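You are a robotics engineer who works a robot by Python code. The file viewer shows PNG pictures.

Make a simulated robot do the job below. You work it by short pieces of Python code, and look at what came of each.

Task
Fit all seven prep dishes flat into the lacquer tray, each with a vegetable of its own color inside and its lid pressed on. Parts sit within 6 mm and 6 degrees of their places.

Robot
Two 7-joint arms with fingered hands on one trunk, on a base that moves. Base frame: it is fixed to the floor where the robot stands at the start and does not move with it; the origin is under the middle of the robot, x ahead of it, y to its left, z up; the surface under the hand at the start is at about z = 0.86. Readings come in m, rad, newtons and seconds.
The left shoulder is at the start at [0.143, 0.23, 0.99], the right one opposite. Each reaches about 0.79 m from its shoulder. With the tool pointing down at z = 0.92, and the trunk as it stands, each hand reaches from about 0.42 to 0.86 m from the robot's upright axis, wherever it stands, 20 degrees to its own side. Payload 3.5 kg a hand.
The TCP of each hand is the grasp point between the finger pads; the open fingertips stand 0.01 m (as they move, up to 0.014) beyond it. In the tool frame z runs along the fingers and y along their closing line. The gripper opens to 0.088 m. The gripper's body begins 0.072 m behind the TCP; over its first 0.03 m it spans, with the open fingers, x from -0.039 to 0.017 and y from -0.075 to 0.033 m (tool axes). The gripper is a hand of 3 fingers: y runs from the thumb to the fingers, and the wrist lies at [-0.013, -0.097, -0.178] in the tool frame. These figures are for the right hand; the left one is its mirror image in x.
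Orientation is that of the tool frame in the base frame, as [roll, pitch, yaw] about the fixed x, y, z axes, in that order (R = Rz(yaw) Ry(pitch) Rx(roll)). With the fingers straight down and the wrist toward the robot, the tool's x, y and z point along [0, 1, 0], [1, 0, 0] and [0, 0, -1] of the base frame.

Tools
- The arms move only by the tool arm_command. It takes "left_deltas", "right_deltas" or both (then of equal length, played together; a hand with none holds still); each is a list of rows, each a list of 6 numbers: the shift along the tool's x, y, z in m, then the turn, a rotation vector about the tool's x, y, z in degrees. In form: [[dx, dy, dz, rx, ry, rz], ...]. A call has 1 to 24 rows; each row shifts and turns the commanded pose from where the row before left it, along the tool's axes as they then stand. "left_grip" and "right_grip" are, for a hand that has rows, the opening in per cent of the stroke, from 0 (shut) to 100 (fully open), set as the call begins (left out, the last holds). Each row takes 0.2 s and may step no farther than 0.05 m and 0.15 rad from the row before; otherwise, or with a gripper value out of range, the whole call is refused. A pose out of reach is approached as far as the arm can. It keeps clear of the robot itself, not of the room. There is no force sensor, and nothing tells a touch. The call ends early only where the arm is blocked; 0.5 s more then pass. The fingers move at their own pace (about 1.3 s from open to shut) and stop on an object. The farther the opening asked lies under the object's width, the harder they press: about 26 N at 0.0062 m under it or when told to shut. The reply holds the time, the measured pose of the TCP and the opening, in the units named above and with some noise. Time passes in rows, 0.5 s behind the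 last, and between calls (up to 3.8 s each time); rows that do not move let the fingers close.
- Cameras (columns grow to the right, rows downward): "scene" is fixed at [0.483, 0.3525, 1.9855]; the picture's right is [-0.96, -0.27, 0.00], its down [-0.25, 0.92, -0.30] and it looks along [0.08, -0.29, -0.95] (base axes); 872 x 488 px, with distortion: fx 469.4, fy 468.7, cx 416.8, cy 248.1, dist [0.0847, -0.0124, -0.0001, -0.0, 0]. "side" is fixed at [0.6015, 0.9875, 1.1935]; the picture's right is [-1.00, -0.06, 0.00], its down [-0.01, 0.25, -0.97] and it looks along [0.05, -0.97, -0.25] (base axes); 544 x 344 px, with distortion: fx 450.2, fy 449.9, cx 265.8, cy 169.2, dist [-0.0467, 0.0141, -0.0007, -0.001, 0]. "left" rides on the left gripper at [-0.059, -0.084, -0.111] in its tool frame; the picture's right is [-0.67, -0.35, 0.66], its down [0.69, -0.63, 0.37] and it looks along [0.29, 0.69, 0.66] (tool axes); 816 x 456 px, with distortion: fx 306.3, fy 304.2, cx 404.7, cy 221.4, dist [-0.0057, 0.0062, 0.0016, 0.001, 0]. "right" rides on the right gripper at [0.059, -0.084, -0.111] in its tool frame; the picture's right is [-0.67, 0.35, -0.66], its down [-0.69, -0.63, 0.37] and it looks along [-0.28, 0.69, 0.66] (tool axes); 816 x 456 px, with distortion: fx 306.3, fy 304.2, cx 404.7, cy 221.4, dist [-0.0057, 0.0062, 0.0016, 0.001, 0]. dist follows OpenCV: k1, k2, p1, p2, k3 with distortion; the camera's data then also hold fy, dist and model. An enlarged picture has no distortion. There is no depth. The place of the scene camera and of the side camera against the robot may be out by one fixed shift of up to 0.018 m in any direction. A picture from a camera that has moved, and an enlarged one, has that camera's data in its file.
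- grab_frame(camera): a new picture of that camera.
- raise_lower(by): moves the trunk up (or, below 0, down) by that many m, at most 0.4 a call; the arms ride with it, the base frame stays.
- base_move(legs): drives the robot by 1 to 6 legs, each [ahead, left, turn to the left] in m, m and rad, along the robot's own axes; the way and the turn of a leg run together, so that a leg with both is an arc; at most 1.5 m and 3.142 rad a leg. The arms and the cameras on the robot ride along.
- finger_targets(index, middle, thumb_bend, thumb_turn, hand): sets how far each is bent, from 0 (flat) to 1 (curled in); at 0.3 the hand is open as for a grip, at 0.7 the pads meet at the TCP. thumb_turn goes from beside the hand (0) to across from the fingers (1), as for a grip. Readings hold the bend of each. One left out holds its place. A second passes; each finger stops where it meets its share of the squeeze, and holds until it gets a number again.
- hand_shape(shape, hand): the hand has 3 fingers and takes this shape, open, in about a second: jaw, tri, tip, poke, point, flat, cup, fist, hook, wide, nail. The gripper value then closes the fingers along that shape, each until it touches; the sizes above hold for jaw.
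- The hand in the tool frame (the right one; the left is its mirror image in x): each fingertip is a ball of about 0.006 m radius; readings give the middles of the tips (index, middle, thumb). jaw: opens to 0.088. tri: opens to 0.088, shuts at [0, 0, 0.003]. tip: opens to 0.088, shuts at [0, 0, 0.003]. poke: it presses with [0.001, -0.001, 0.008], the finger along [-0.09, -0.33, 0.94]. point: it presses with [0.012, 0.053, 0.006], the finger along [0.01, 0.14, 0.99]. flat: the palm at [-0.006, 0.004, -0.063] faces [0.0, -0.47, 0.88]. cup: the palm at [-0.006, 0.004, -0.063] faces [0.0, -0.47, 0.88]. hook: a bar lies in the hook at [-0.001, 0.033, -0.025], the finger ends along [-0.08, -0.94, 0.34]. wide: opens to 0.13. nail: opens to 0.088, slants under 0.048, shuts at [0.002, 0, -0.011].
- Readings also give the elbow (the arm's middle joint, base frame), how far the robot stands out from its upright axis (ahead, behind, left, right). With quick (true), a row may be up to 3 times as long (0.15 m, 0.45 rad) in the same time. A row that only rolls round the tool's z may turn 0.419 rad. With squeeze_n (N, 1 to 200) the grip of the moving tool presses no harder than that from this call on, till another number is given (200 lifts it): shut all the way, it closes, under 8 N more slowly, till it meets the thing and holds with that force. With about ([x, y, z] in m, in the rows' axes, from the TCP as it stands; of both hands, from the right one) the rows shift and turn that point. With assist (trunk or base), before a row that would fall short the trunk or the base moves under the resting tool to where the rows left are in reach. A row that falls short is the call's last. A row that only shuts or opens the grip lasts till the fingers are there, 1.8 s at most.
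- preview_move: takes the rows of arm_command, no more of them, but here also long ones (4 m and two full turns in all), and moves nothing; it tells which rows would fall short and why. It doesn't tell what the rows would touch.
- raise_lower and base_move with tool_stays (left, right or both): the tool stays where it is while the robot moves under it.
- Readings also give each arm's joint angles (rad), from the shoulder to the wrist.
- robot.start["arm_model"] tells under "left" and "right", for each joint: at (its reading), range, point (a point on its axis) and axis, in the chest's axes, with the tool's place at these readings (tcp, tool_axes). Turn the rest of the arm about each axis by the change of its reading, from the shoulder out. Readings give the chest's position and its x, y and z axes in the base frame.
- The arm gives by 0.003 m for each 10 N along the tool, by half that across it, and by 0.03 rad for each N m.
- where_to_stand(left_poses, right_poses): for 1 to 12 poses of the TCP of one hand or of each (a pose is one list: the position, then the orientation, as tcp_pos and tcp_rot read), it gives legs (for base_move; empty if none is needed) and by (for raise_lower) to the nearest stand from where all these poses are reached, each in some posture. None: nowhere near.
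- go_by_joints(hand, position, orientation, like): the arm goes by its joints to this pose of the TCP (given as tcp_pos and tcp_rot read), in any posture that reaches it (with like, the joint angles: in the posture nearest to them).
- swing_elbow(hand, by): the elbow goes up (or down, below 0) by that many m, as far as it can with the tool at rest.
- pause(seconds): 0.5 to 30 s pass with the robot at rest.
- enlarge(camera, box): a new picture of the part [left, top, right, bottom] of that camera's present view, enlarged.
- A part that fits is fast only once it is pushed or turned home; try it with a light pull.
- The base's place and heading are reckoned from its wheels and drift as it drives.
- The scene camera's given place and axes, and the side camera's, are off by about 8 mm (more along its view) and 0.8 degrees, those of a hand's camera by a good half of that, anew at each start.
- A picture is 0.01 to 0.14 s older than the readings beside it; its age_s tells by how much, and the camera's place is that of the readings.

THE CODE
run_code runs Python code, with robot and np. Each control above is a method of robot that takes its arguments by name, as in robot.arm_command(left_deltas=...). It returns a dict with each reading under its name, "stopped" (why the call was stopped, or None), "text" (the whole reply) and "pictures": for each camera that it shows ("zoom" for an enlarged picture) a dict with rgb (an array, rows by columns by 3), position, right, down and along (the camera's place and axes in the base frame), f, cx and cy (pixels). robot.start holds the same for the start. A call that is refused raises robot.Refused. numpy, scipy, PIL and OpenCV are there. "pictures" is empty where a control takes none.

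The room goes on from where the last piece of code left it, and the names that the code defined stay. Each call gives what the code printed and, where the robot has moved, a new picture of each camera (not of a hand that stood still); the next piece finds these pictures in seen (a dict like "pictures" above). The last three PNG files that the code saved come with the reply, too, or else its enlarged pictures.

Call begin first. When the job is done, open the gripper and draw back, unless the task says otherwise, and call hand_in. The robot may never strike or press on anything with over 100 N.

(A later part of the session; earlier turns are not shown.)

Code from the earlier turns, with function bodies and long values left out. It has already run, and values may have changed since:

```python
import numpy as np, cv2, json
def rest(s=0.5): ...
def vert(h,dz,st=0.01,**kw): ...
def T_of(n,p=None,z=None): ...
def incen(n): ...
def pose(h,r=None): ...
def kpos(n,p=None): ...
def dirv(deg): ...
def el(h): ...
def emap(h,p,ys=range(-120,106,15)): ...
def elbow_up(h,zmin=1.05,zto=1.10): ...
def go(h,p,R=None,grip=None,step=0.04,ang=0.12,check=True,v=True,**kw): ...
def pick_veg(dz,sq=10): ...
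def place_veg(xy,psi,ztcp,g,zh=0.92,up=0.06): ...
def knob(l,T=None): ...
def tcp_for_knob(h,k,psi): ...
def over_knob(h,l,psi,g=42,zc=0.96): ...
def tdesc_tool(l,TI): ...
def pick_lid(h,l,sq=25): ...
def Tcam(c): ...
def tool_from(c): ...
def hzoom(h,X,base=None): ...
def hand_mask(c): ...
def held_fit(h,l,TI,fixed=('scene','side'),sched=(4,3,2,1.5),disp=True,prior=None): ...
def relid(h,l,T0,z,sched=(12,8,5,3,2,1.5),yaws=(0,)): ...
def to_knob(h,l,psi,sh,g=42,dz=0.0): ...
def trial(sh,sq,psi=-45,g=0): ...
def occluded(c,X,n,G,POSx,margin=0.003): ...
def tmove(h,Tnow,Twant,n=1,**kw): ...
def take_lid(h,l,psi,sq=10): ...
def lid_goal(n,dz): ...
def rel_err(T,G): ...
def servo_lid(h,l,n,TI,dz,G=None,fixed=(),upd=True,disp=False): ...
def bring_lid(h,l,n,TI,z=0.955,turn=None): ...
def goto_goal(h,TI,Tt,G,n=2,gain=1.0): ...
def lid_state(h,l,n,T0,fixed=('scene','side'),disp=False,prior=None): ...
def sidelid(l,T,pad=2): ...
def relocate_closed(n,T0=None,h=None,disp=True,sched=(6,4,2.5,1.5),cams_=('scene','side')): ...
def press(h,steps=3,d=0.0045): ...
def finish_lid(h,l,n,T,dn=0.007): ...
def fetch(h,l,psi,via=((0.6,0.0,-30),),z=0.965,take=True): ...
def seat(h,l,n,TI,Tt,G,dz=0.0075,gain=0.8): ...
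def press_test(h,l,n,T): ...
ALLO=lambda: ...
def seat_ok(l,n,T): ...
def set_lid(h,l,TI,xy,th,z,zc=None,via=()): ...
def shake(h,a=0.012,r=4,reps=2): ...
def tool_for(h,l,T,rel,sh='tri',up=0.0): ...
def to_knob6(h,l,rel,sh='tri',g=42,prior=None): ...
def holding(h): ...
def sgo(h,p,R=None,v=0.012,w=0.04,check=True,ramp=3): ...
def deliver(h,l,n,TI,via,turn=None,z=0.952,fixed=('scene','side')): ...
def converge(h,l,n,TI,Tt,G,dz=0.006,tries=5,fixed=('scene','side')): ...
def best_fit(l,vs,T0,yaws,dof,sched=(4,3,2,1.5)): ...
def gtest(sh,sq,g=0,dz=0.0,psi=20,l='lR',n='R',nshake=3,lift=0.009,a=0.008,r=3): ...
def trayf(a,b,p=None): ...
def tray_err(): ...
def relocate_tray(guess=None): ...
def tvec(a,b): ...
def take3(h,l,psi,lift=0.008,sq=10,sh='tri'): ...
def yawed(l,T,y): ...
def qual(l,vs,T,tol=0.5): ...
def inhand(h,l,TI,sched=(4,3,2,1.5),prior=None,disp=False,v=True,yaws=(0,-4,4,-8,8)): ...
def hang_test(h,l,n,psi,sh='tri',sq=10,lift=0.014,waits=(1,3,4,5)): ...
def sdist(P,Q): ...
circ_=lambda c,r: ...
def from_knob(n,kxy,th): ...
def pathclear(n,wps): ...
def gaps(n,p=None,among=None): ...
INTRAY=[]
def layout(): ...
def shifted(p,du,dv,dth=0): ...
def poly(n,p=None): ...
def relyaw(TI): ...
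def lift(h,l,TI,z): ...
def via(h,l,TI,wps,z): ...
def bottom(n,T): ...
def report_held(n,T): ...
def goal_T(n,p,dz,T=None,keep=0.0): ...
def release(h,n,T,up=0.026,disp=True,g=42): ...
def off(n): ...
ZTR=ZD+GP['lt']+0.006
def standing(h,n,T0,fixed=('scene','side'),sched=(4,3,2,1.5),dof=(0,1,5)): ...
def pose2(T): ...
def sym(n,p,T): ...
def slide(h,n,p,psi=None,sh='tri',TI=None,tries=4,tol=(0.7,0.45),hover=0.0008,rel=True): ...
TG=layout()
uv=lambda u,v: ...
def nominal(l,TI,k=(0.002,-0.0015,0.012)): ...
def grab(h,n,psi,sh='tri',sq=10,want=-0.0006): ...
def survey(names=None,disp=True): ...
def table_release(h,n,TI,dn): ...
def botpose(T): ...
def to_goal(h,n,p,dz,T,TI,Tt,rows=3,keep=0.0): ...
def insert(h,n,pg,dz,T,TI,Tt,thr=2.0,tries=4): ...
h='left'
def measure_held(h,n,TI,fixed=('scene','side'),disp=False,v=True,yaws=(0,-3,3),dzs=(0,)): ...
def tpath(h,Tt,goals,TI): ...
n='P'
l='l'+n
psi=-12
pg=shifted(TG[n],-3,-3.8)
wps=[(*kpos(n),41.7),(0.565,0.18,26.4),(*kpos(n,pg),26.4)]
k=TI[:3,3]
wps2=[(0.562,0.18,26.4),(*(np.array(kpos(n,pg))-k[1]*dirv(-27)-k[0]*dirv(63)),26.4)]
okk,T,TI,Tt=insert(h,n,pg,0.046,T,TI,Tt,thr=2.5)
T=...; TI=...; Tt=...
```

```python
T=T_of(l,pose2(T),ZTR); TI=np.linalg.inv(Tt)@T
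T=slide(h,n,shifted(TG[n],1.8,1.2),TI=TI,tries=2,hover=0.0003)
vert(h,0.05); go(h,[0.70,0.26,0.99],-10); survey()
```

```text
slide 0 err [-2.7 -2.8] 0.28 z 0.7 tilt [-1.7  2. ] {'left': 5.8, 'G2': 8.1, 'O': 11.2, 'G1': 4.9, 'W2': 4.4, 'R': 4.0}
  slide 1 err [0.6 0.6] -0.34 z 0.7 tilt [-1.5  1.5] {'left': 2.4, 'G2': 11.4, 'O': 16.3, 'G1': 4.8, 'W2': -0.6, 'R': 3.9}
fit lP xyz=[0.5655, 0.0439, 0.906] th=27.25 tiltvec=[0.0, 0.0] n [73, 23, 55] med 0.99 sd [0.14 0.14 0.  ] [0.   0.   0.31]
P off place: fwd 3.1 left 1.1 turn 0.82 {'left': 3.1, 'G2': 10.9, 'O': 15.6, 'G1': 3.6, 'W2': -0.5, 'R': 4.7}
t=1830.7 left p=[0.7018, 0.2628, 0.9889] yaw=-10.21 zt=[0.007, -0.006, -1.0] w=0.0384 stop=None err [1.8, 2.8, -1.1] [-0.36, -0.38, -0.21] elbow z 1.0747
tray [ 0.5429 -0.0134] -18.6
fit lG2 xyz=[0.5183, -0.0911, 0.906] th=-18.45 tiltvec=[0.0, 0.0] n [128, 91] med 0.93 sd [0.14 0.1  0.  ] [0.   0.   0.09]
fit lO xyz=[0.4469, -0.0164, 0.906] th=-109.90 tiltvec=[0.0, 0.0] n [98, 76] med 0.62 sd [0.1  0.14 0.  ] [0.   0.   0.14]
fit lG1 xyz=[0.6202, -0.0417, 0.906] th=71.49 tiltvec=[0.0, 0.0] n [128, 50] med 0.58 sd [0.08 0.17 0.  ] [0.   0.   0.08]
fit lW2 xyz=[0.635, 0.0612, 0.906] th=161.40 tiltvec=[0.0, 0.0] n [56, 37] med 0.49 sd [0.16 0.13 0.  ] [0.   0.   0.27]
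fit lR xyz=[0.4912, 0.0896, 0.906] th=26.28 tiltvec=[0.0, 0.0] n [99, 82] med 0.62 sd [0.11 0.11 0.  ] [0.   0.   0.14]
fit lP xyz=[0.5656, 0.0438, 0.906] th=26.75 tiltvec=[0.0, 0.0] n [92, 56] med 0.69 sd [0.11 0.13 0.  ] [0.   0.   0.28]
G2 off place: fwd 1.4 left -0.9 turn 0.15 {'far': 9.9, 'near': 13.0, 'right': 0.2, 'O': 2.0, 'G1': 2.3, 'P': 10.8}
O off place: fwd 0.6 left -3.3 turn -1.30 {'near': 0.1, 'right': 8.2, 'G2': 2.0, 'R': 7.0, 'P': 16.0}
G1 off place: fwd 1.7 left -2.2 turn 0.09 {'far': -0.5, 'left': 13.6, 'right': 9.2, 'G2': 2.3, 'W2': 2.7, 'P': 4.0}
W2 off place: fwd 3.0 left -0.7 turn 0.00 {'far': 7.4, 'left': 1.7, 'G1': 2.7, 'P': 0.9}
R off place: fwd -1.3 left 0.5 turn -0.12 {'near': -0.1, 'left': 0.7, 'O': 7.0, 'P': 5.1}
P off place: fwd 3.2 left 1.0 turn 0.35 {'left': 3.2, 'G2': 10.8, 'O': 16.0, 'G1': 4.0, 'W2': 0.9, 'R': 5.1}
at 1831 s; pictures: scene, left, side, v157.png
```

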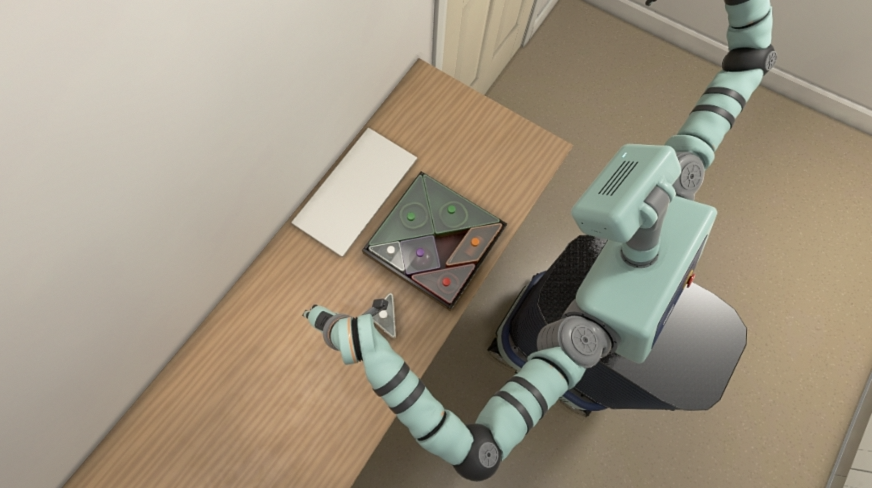

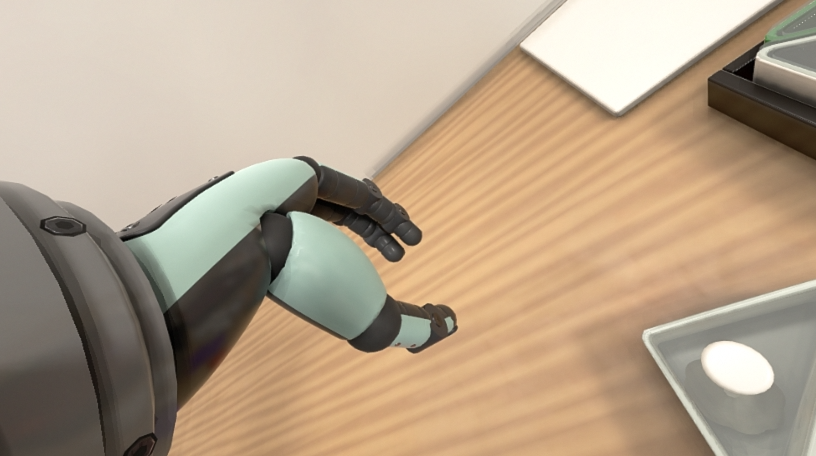

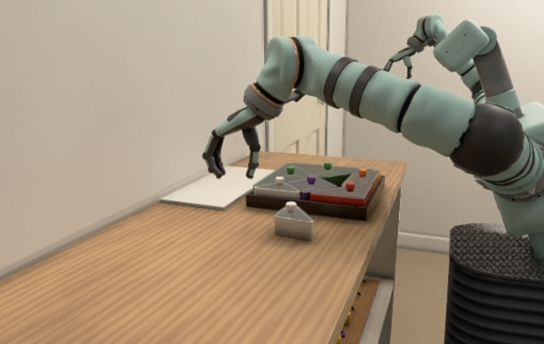

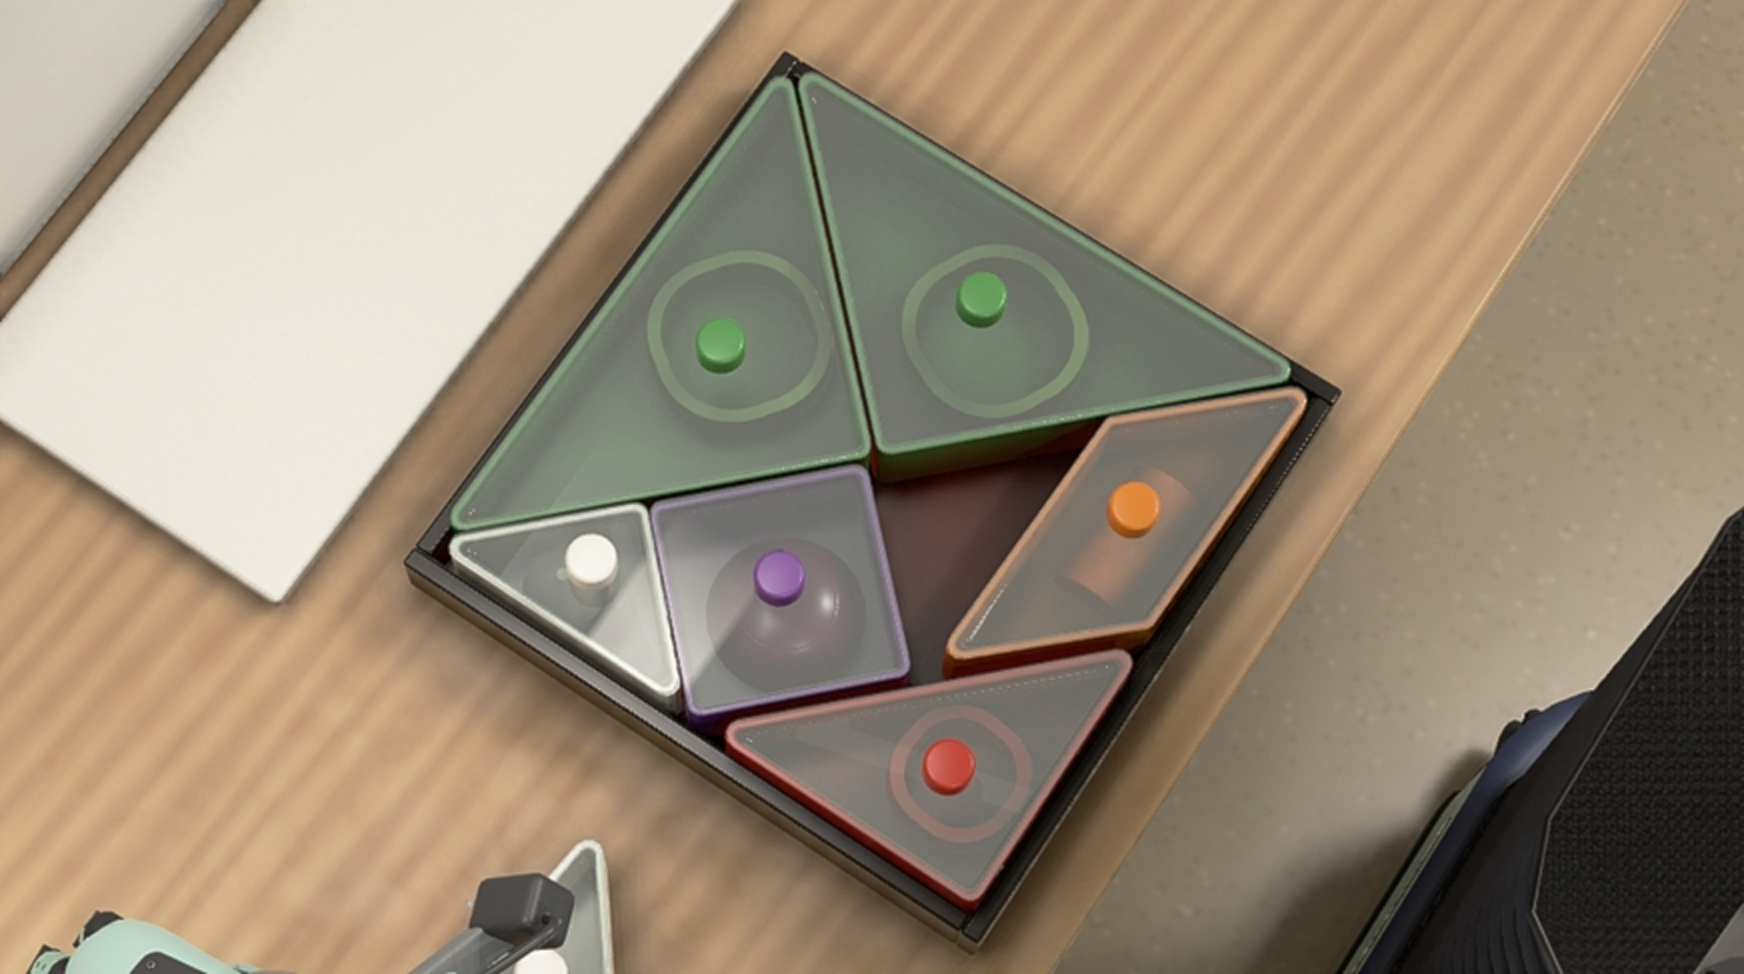

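```python
n='W1'; l='l'+n
from scipy.optimize import minimize
def mg(x):
    P=poly(n,shifted(TG[n],*x)); return -min(sdist(P,poly(o)) for o in INTRAY if o!=n)*1000
r_=minimize(mg,[2,0,0],method='Nelder-Mead',options=dict(initial_simplex=[[2,0,0],[3,0,0],[2,1,0],[2,0,-1]],xatol=0.05,fatol=0.02)); print(r_.x,r_.fun)
pg=shifted(TG[n],*r_.x); print({k:float(v) for k,v in gaps(n,pg).items()},np.degrees(pg[2]))
print('now',emap(h,[*kpos(n),0.912])); print('slot',emap(h,[*kpos(n,pg),0.918]),'| hi',emap(h,[*kpos(n,pg),0.983]))
psi=5
go(h,[*tcp_for_knob(h,knob(l),psi),0.97],psi); print(el(h))
relocate_closed(n,None,h,disp=True)
```

```text
[ 2.39879975  0.55458244 -0.63695344] -2.7322802376747726
{'G2': 2.7, 'O': 2.7, 'G1': 7.9, 'R': 14.2, 'P': 2.7} -109.23545463856121
now -75:1.06 -60:1.07 -45:1.10 -30:1.12 -15:1.11 0:1.07 15:1.07 30:1.10 45:1.12
slot -120:1.06 -105:1.12 -90:1.12 -75:1.12 -60:1.12 -45:1.12 -30:1.12 -15:1.12 0:1.13 15:1.14 30:1.19 | hi -105:1.10 -90:1.12 -75:1.12 -60:1.12 -45:1.12 -30:1.12 -15:1.14 0:1.15 15:1.17 30:1.21
t=1831.6 left p=[0.6089, 0.2054, 0.9708] yaw=5.25 zt=[0.008, 0.007, -1.0] w=0.0384 stop=None err [0.3, -1.4, 0.8] [0.39, -0.46, 0.26] elbow z 1.0734
elbow=[0.3377, 0.4304, 1.0734] q=[2.189, 1.932, -1.365, 2.094, 2.009, -1.794, 1.621]
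fit lW1 xyz=[0.603, 0.2041, 0.9] th=-69.76 tiltvec=[0.0, 0.0] n [63, 17, 71] med 0.73 sd [0.11 0.18 0.  ] [0.   0.   0.27]
at 1832 s; pictures: scene, left, side, v158.png
```

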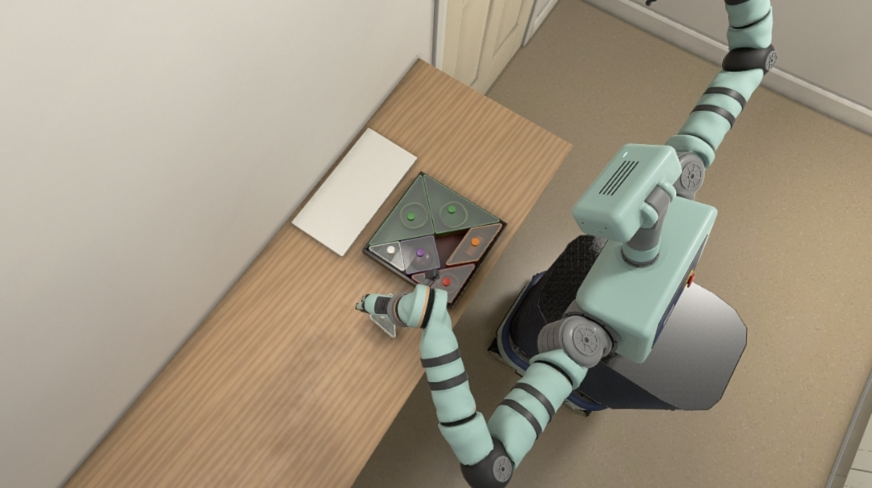

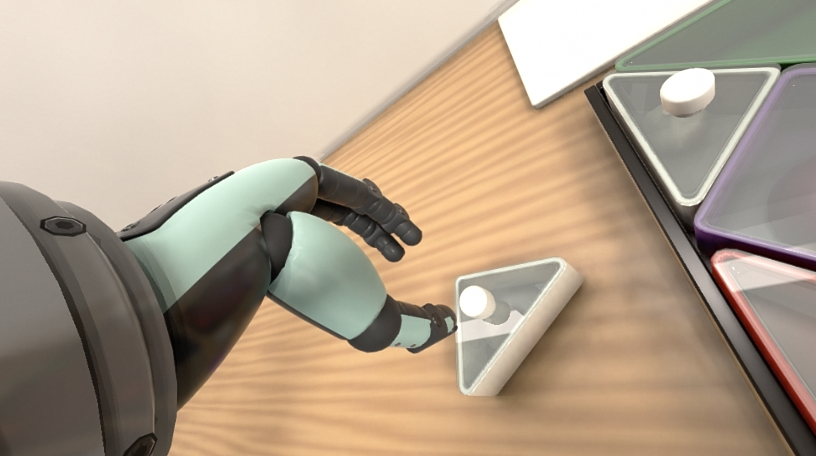

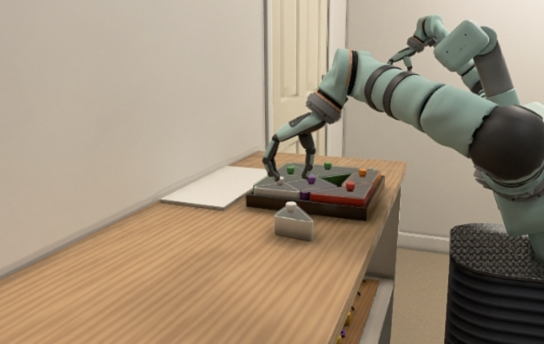

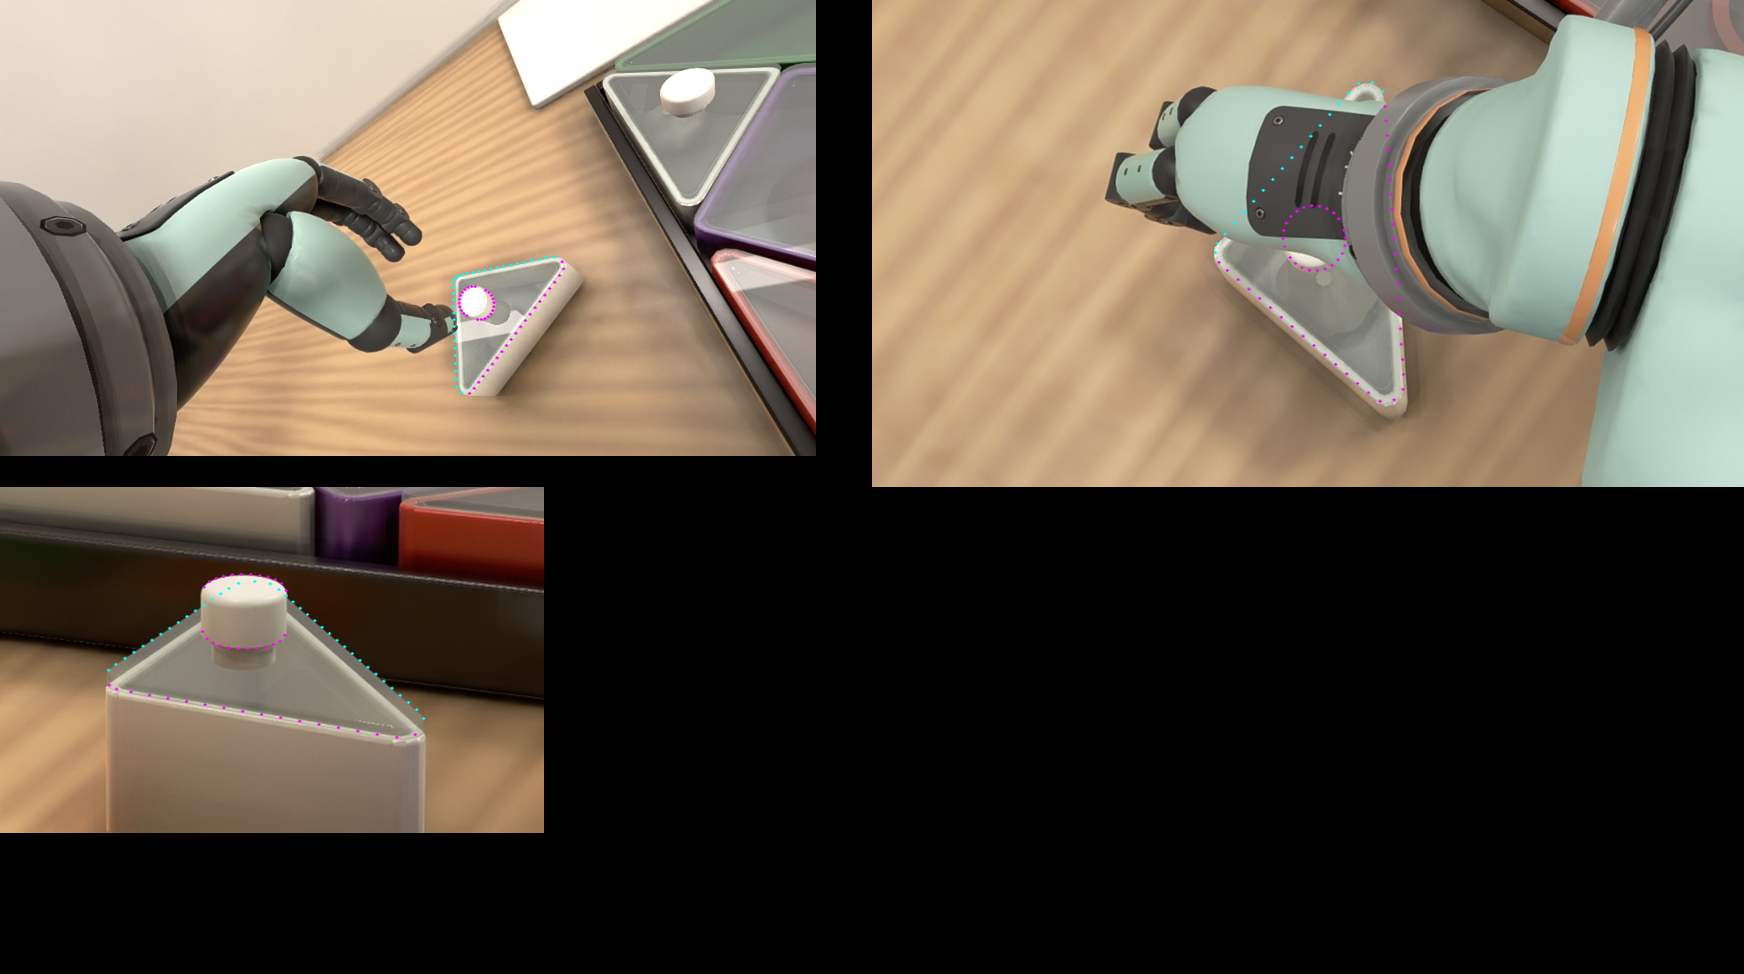

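```python
TI=grab(h,n,psi); TI=lift(h,l,TI,0.984)
T,TI,Tt=measure_held(h,n,TI); report_held(n,T)
k=TI[:3,:3]@np.r_[incen(l),0]+TI[:3,3]; ps=np.degrees(pg[2])-relyaw(TI); print(k,ps)
if abs(k[0])<0.002:
    TI=via(h,l,TI,[(*(np.array(kpos(n,pg))-k[1]*dirv(ps)-k[0]*dirv(ps+90)),np.degrees(pg[2]))],0.984)
    elbow_up(h,1.08,1.11)
    T,TI,Tt=measure_held(h,n,TI,disp=True,dzs=(0,0.002,-0.002)); report_held(n,T); print(el(h))
```

```text
last correction [-0.5  0.6 -0.8]
    knob base in tool [0.1, -0.6, 11.6] normal tilt(deg) [-0.13, 0.07] yaw -74.67 q 42 0 [[-6.9, 23.3], [6.9, 24.7], [-1.1, -26.1]] 0.0386
    knob base in tool [-0.0, -1.6, 11.5] normal tilt(deg) [-0.12, 0.07] yaw -74.69 q 44 0 [[-6.9, 23.3], [7.0, 23.7], [-1.1, -26.1]] 0.0377
    knob base in tool [-0.2, -3.7, 12.8] normal tilt(deg) [0.62, 0.57] yaw -73.94 q 43 0 [[-7.8, 8.5], [7.2, 11.4], [0.1, -16.7]] 0.0102
    knob base in tool [0.3, -3.1, 12.9] normal tilt(deg) [0.21, 0.33] yaw -73.30 q 35 0 [[-7.0, 8.2], [7.2, 10.3], [1.4, -15.5]] 0.0103
  held xyz=[0.6004, 0.2056, 0.9721] th=-69.45 tiltvec=[-2.69, 0.75] [61, 59, 60, 60] 
      knob base in tool [0.8, -4.1, 11.6] normal tilt(deg) [-2.57, -0.78] yaw -74.47 0.0103 [[-7.0, 8.2], [7.2, 10.3], [1.4, -15.5]]
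   bottom z 0.9285..0.9326 gaps(bottom) {'left': -134.4} gaps(top) {'left': -136.4}
[ 0.00081138 -0.00410511  0.01159172] -34.7619264638316
    knob base in tool [0.8, -4.3, 11.7] normal tilt(deg) [-2.81, -0.52] yaw -73.80 q 18 0 [[-7.0, 8.2], [6.7, 10.4], [0.6, -15.0]] 0.0105
  held xyz=[0.5071, -0.0021, 0.9732] th=-108.06 tiltvec=[-1.61, 1.66] [46, 42, 41, 40, 40, 41, 40, 42, 41, 39] 
      knob base in tool [0.2, -3.4, 12.7] normal tilt(deg) [-2.08, -0.48] yaw -73.69 0.0105 [[-7.0, 8.2], [6.7, 10.4], [0.6, -15.0]]
   bottom z 0.9296..0.9333 gaps(bottom) {'G2': 1.1, 'O': 1.5, 'G1': 8.1, 'R': 15.5, 'P': 5.7} gaps(top) {'G2': 1.6, 'O': 2.2, 'G1': 7.5, 'R': 15.0, 'P': 4.0}
elbow=[0.4294, 0.3414, 1.102] q=[2.234, 1.492, -1.19, 2.222, 2.122, -1.662, 1.534]
at 1850 s; pictures: scene, left, side, v159.png
```

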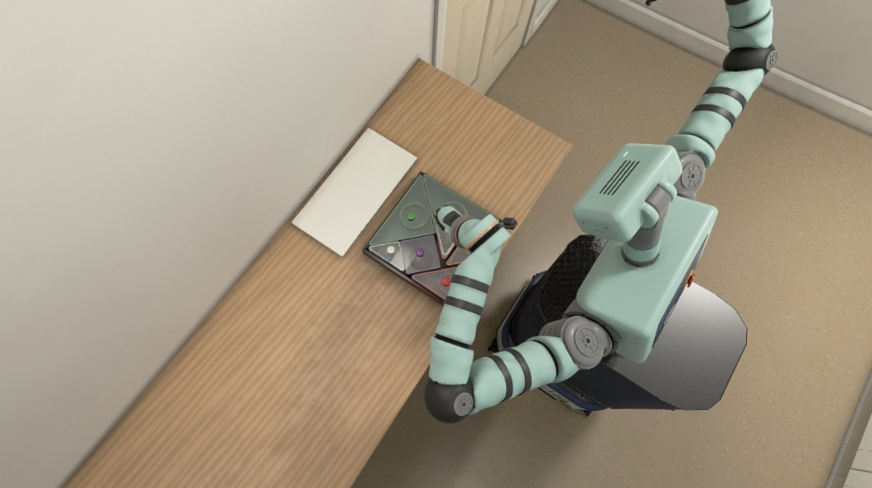

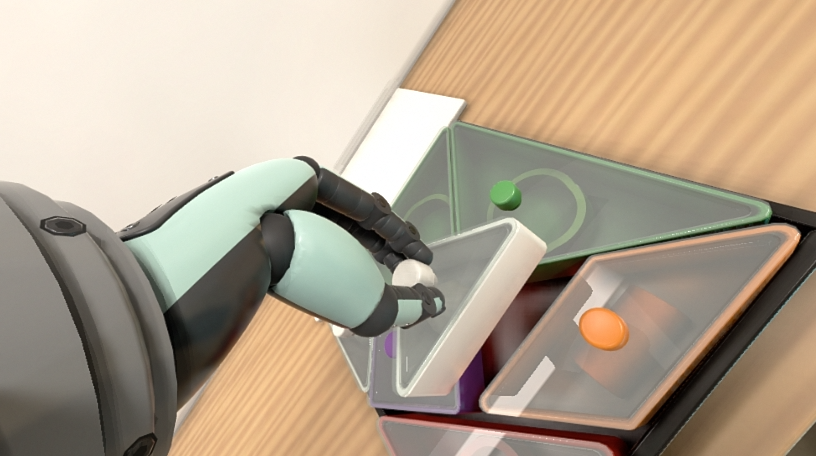

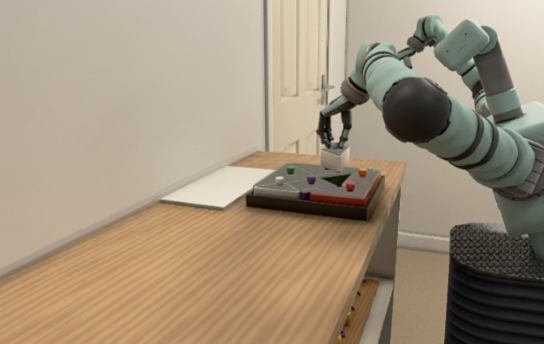

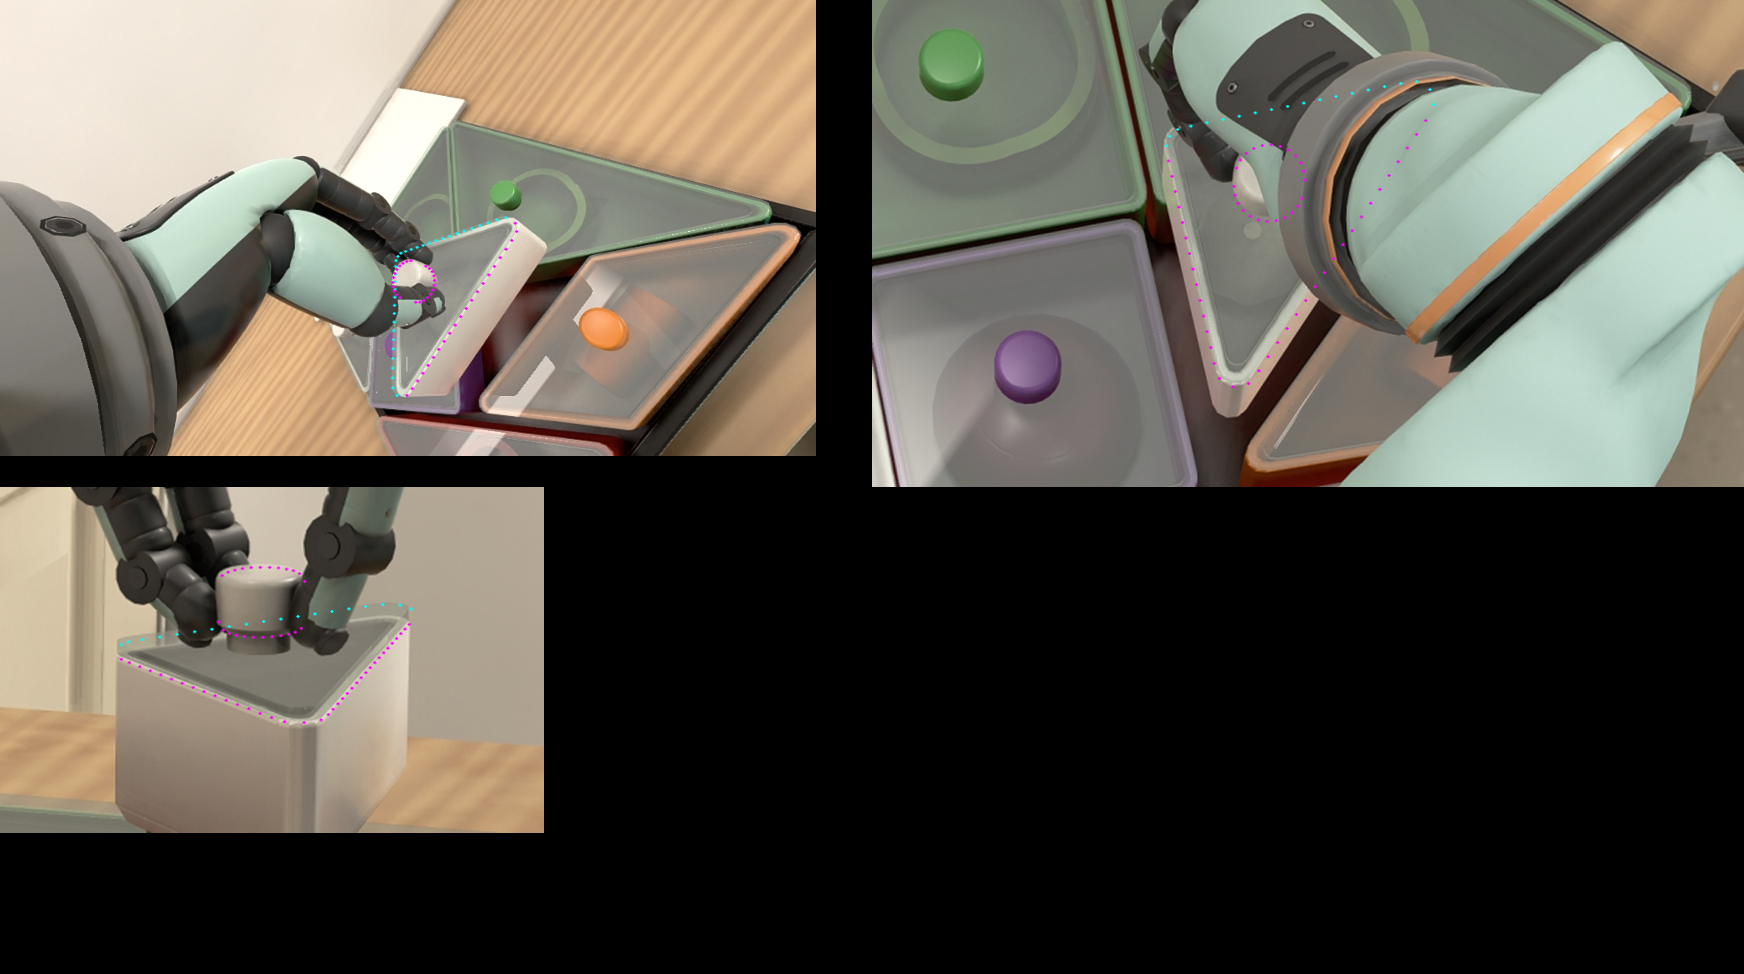

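```python
to_goal(h,n,pg,0.045,T,TI,Tt,5)
T,TI,Tt=measure_held(h,n,TI,disp=True,dzs=(0,0.0015)); report_held(n,T); print(el(h))
```

```text
held xyz=[0.5086, -0.0015, 0.9509] th=-109.27 tiltvec=[0.5, -1.48] [58, 52, 51, 55, 53, 50, 61] 
      knob base in tool [0.2, -3.1, 12.9] normal tilt(deg) [-0.93, 0.37] yaw -73.50 0.0094 [[-8.6, 7.9], [6.7, 10.4], [0.6, -15.0]]
   bottom z 0.9077..0.9097 gaps(bottom) {'G2': 1.3, 'O': 5.3, 'G1': 5.5, 'R': 15.7, 'P': 0.7} gaps(top) {'G2': 1.4, 'O': 4.4, 'G1': 6.3, 'R': 15.6, 'P': 1.8}
elbow=[0.4307, 0.3444, 1.0949] q=[2.189, 1.492, -1.199, 2.279, 2.037, -1.634, 1.532]
at 1852 s; pictures: scene, left, side, v160.png
```

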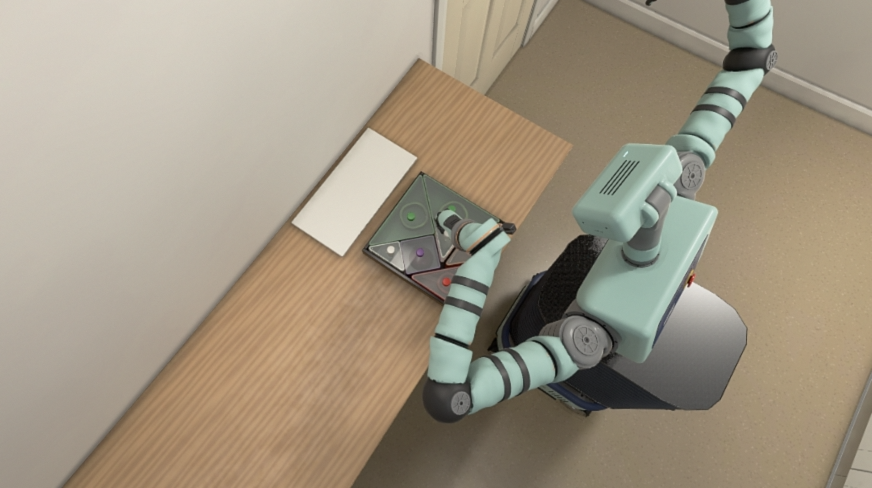

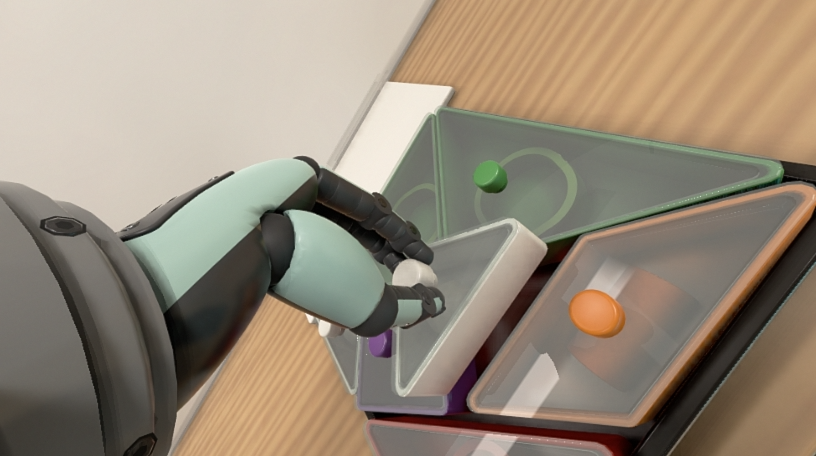

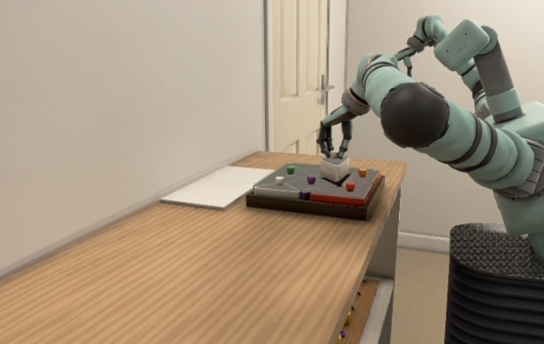

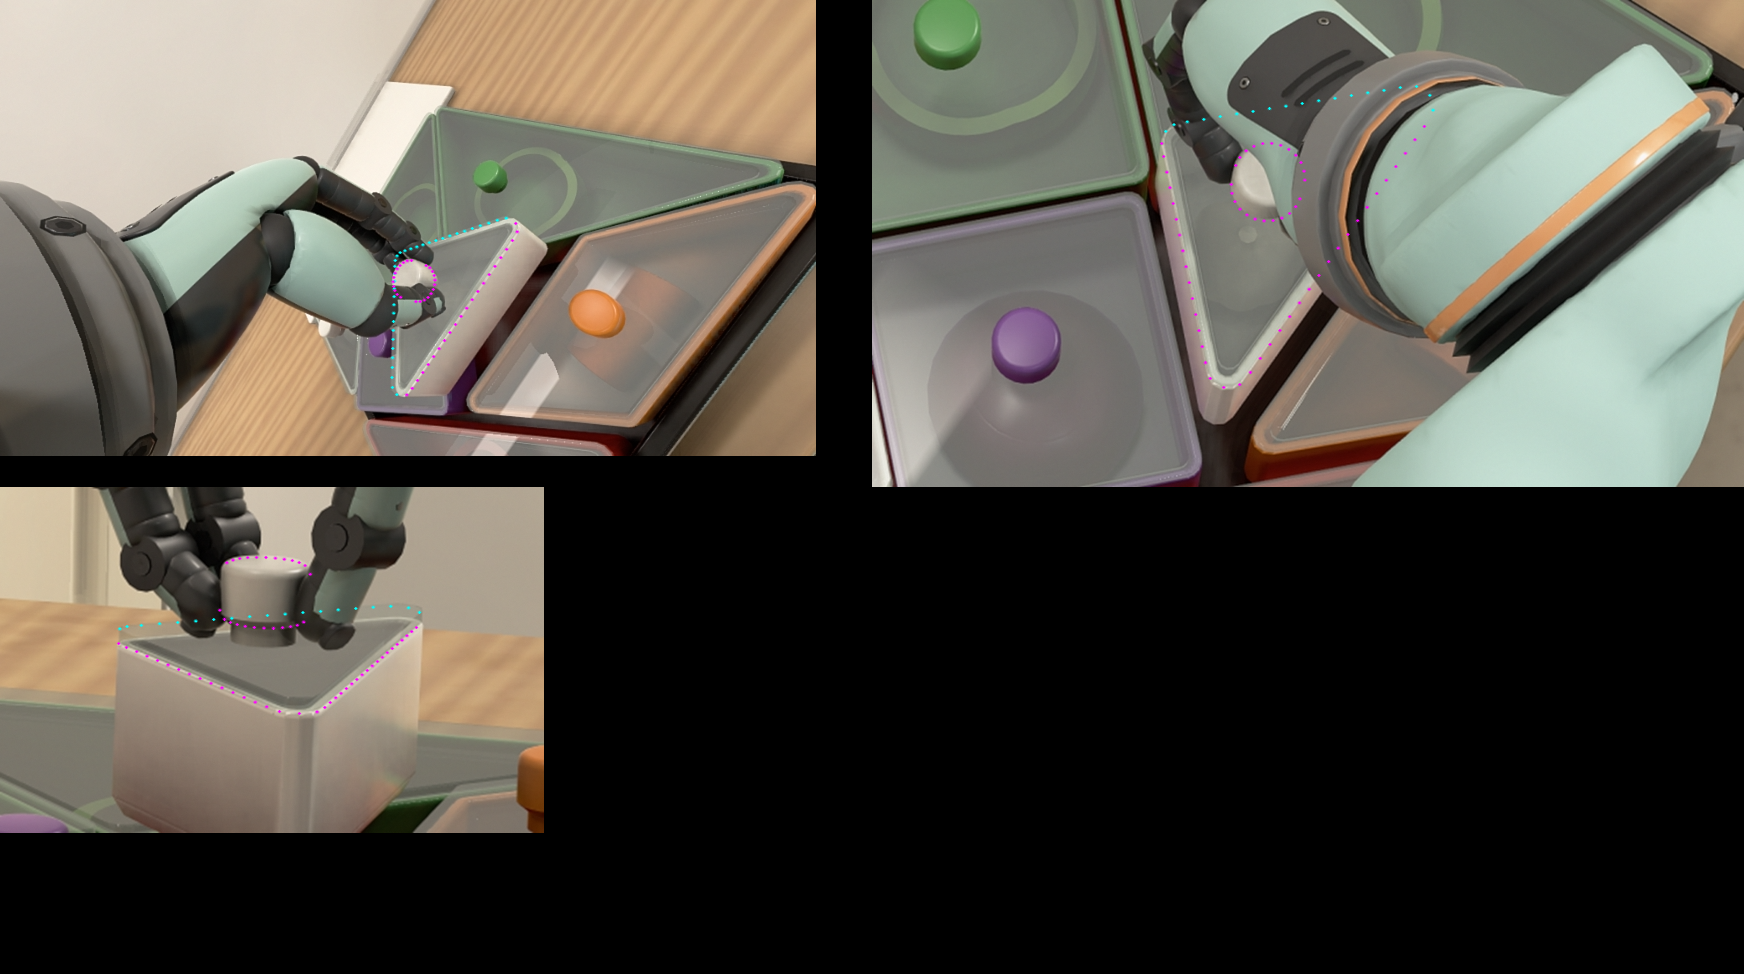

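```python
to_goal(h,n,pg,0.044,T,TI,Tt,2); T,TI,Tt=measure_held(h,n,TI,yaws=(0,3,-3)); report_held(n,T)
if min(gaps(n,botpose(T)).values())>0.8:
    vert(h,-0.012,0.003); holding(h); T,TI,Tt=measure_held(h,n,TI,yaws=(0,),disp=True); report_held(n,T)
```

```text
held xyz=[0.5067, -0.0005, 0.9497] th=-110.45 tiltvec=[1.31, -0.03] [59, 60, 55, 59] 
      knob base in tool [0.1, -3.7, 12.2] normal tilt(deg) [-0.1, -0.42] yaw -74.62 0.0095 [[-8.6, 7.9], [6.7, 10.4], [0.6, -15.0]]
   bottom z 0.9067..0.9088 gaps(bottom) {'G2': 3.6, 'O': 1.8, 'G1': 8.8, 'R': 13.4, 'P': 1.8} gaps(top) {'G2': 2.7, 'O': 2.1, 'G1': 8.4, 'R': 14.3, 'P': 2.2}
  held xyz=[0.5071, -0.0001, 0.9377] th=-108.46 tiltvec=[1.3, -0.12] [62, 55] 
      knob base in tool [-0.2, -4.0, 12.3] normal tilt(deg) [-0.05, -0.31] yaw -72.64 0.0095 [[-8.6, 7.9], [6.7, 10.4], [-0.8, -15.2]]
   bottom z 0.8947..0.8969 gaps(bottom) {'G2': 4.3, 'O': 1.7, 'G1': 8.7, 'R': 12.5, 'P': 2.5} gaps(top) {'G2': 3.5, 'O': 1.9, 'G1': 8.3, 'R': 13.4, 'P': 3.1}
at 1854 s; pictures: scene, left, side, v161.png
```

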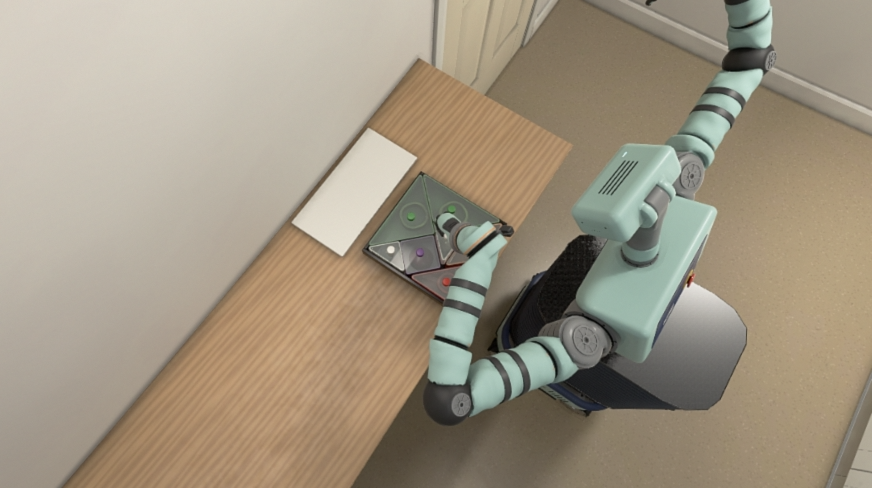

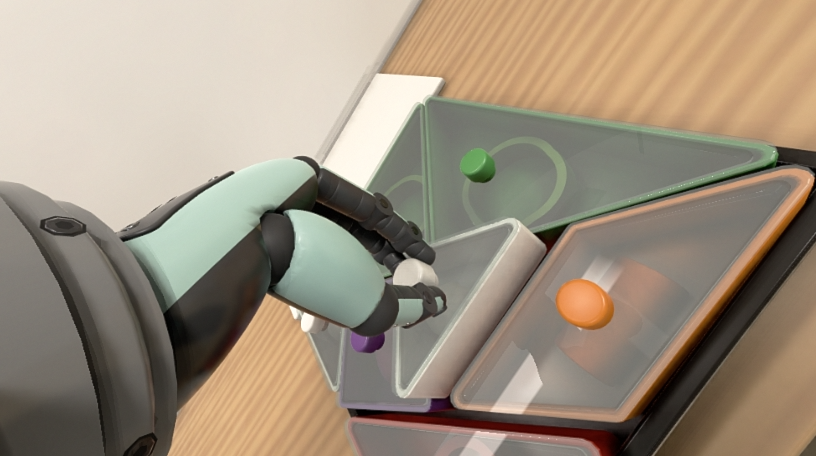

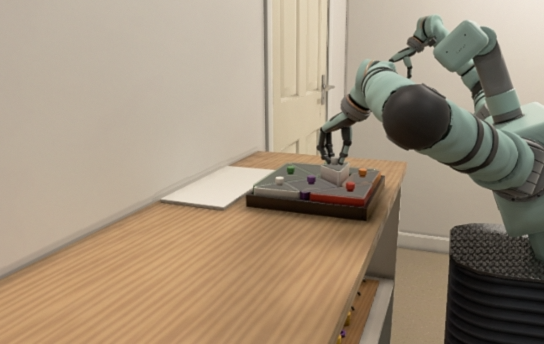

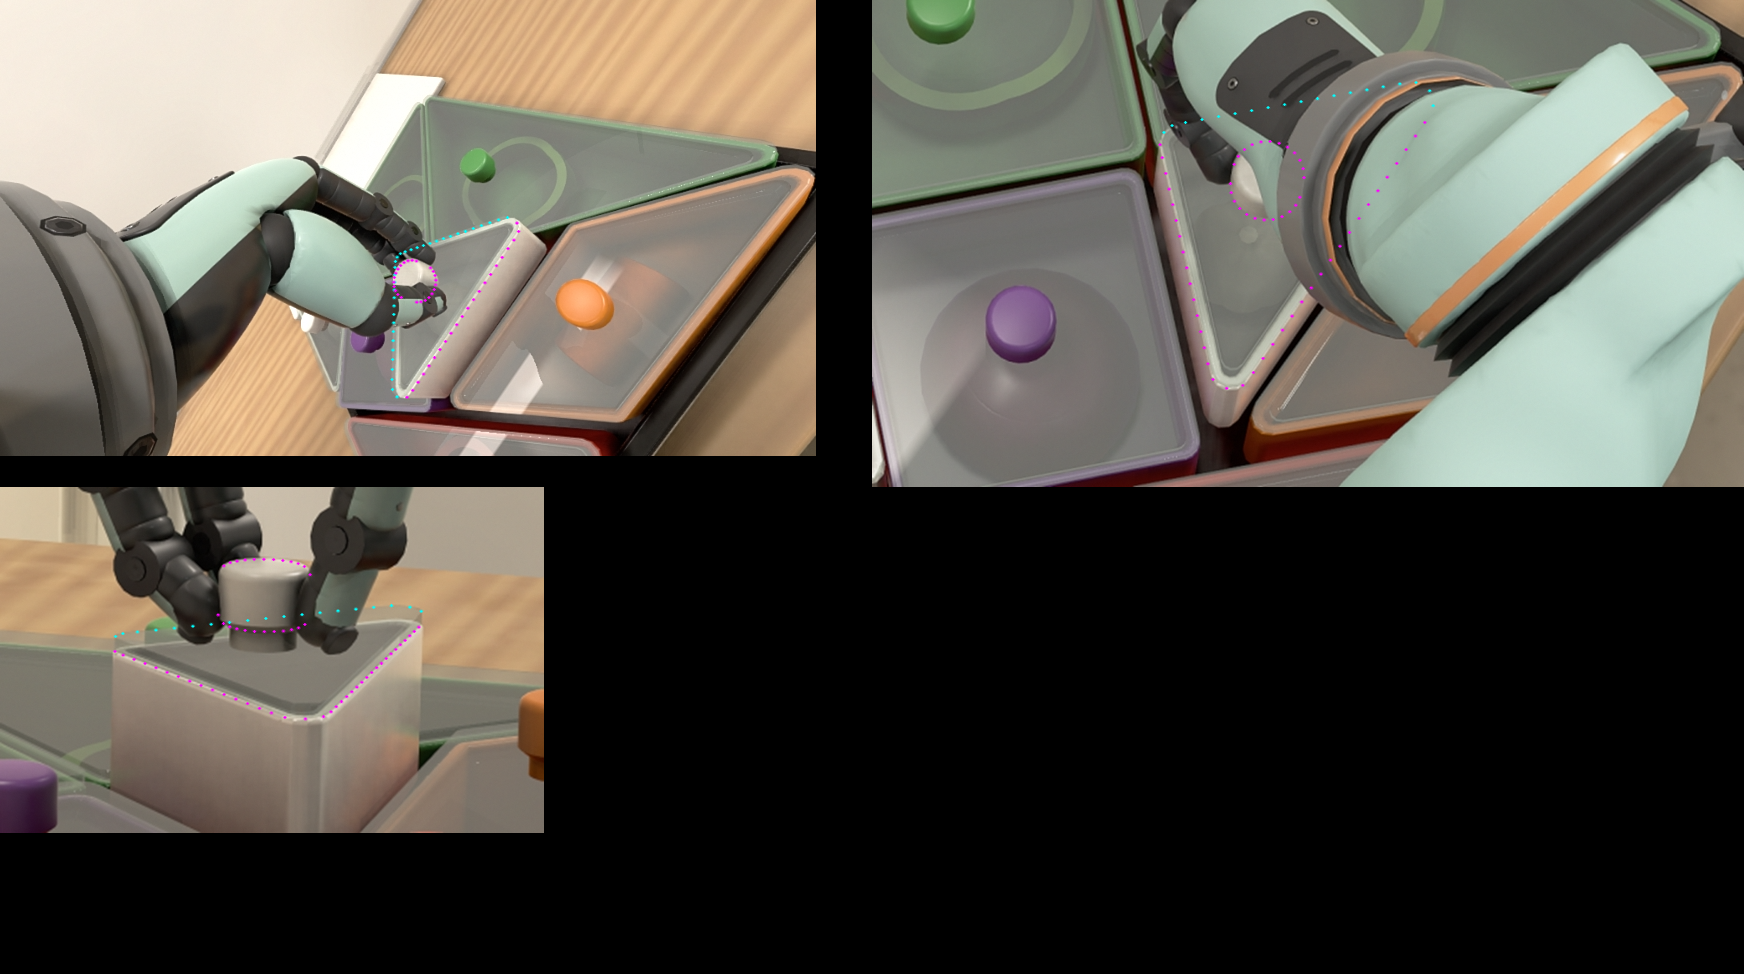

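```python
p2=shifted(TG[n],1.8,0.3,-0.3)
to_goal(h,n,p2,0.006,T,TI,Tt,7,keep=0.4); T,TI,Tt=measure_held(h,n,TI,yaws=(0,)); report_held(n,T)
if np.degrees(np.arccos(T[2,2]))<3.5 and T[2,3]<ZTR+0.009:
    G=to_goal(h,n,p2,-0.0003,T,TI,Tt,3,keep=0.5); rest()
    T=release(h,n,G,disp=False)
    vert(h,0.05); go(h,[0.70,0.26,1.0],-10); survey()
```

```text
held xyz=[0.5056, -0.0018, 0.912] th=-108.02 tiltvec=[-2.62, 0.13] [76, 74] 
      knob base in tool [0.1, -3.7, 12.7] normal tilt(deg) [-2.55, 1.42] yaw -72.19 0.0111 [[-7.0, 9.1], [6.7, 10.4], [1.0, -15.8]]
   bottom z 0.8677..0.8721 gaps(bottom) {'G2': 0.8, 'O': 1.2, 'G1': 8.3, 'R': 15.7, 'P': 6.2} gaps(top) {'G2': 2.5, 'O': 0.7, 'G1': 9.0, 'R': 14.0, 'P': 5.2}
fit lW1 xyz=[0.506, 0.0014, 0.906] th=-110.67 tiltvec=[0.0, 0.0] n [38, 25, 33] med 1.50 sd [0.16 0.35 0.  ] [0.   0.   0.33]
W1 off place: fwd 0.5 left 2.2 turn -2.07 {'G2': 4.7, 'O': 0.6, 'G1': 9.9, 'R': 12.3, 'P': 1.8}
t=1866.2 left p=[0.7014, 0.2584, 1.0019] yaw=-10.16 zt=[-0.0, 0.002, -1.0] w=0.0368 stop=None err [1.4, -1.6, 1.9] [0.12, 0.01, -0.16] elbow z 1.0694
tray [ 0.5429 -0.0134] -18.61
fit lG2 xyz=[0.5186, -0.0912, 0.906] th=-18.53 tiltvec=[0.0, 0.0] n [128, 79] med 0.91 sd [0.14 0.1  0.  ] [0.   0.   0.09]
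fit lO xyz=[0.4469, -0.0164, 0.906] th=-109.84 tiltvec=[0.0, 0.0] n [102, 63] med 0.59 sd [0.1  0.14 0.  ] [0.   0.   0.14]
fit lG1 xyz=[0.6202, -0.0417, 0.906] th=71.51 tiltvec=[0.0, 0.0] n [128, 49] med 0.55 sd [0.09 0.17 0.  ] [0.   0.   0.09]
fit lW2 xyz=[0.635, 0.0612, 0.906] th=161.41 tiltvec=[0.0, 0.0] n [56, 38] med 0.46 sd [0.16 0.13 0.  ] [0.   0.   0.27]
fit lR xyz=[0.4912, 0.0896, 0.906] th=26.28 tiltvec=[0.0, 0.0] n [99, 82] med 0.63 sd [0.11 0.11 0.  ] [0.   0.   0.14]
fit lP xyz=[0.5656, 0.0438, 0.906] th=26.68 tiltvec=[0.0, 0.0] n [92, 43] med 0.69 sd [0.11 0.13 0.  ] [0.   0.   0.29]
fit lW1 xyz=[0.506, -0.0017, 0.906] th=-109.90 tiltvec=[0.0, 0.0] n [56, 23] med 0.66 sd [0.19 0.2  0.  ] [0.   0.   0.28]
G2 off place: fwd 1.7 left -1.0 turn 0.08 {'far': 9.7, 'near': 13.2, 'right': 0.3, 'O': 2.2, 'G1': 2.3, 'P': 10.8, 'W1': 2.5}
O off place: fwd 0.6 left -3.3 turn -1.23 {'near': 0.2, 'right': 8.2, 'G2': 2.2, 'R': 7.0, 'P': 16.1, 'W1': 2.3}
G1 off place: fwd 1.7 left -2.1 turn 0.12 {'far': -0.5, 'left': 13.5, 'right': 9.4, 'G2': 2.3, 'W2': 2.6, 'P': 4.0, 'W1': 8.6}
W2 off place: fwd 3.0 left -0.7 turn 0.02 {'far': 7.4, 'left': 1.6, 'G1': 2.6, 'P': 1.0}
R off place: fwd -1.3 left 0.5 turn -0.11 {'near': -0.1, 'left': 0.7, 'O': 7.0, 'P': 5.1, 'W1': 14.8}
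P off place: fwd 3.2 left 1.0 turn 0.29 {'left': 3.2, 'G2': 10.8, 'O': 16.1, 'G1': 4.0, 'W2': 1.0, 'R': 5.1, 'W1': 3.8}
W1 off place: fwd 1.5 left -0.7 turn -1.29 {'G2': 2.5, 'O': 2.3, 'G1': 8.6, 'R': 14.8, 'P': 3.8}
at 1866 s; pictures: scene, left, side, v162.png
```

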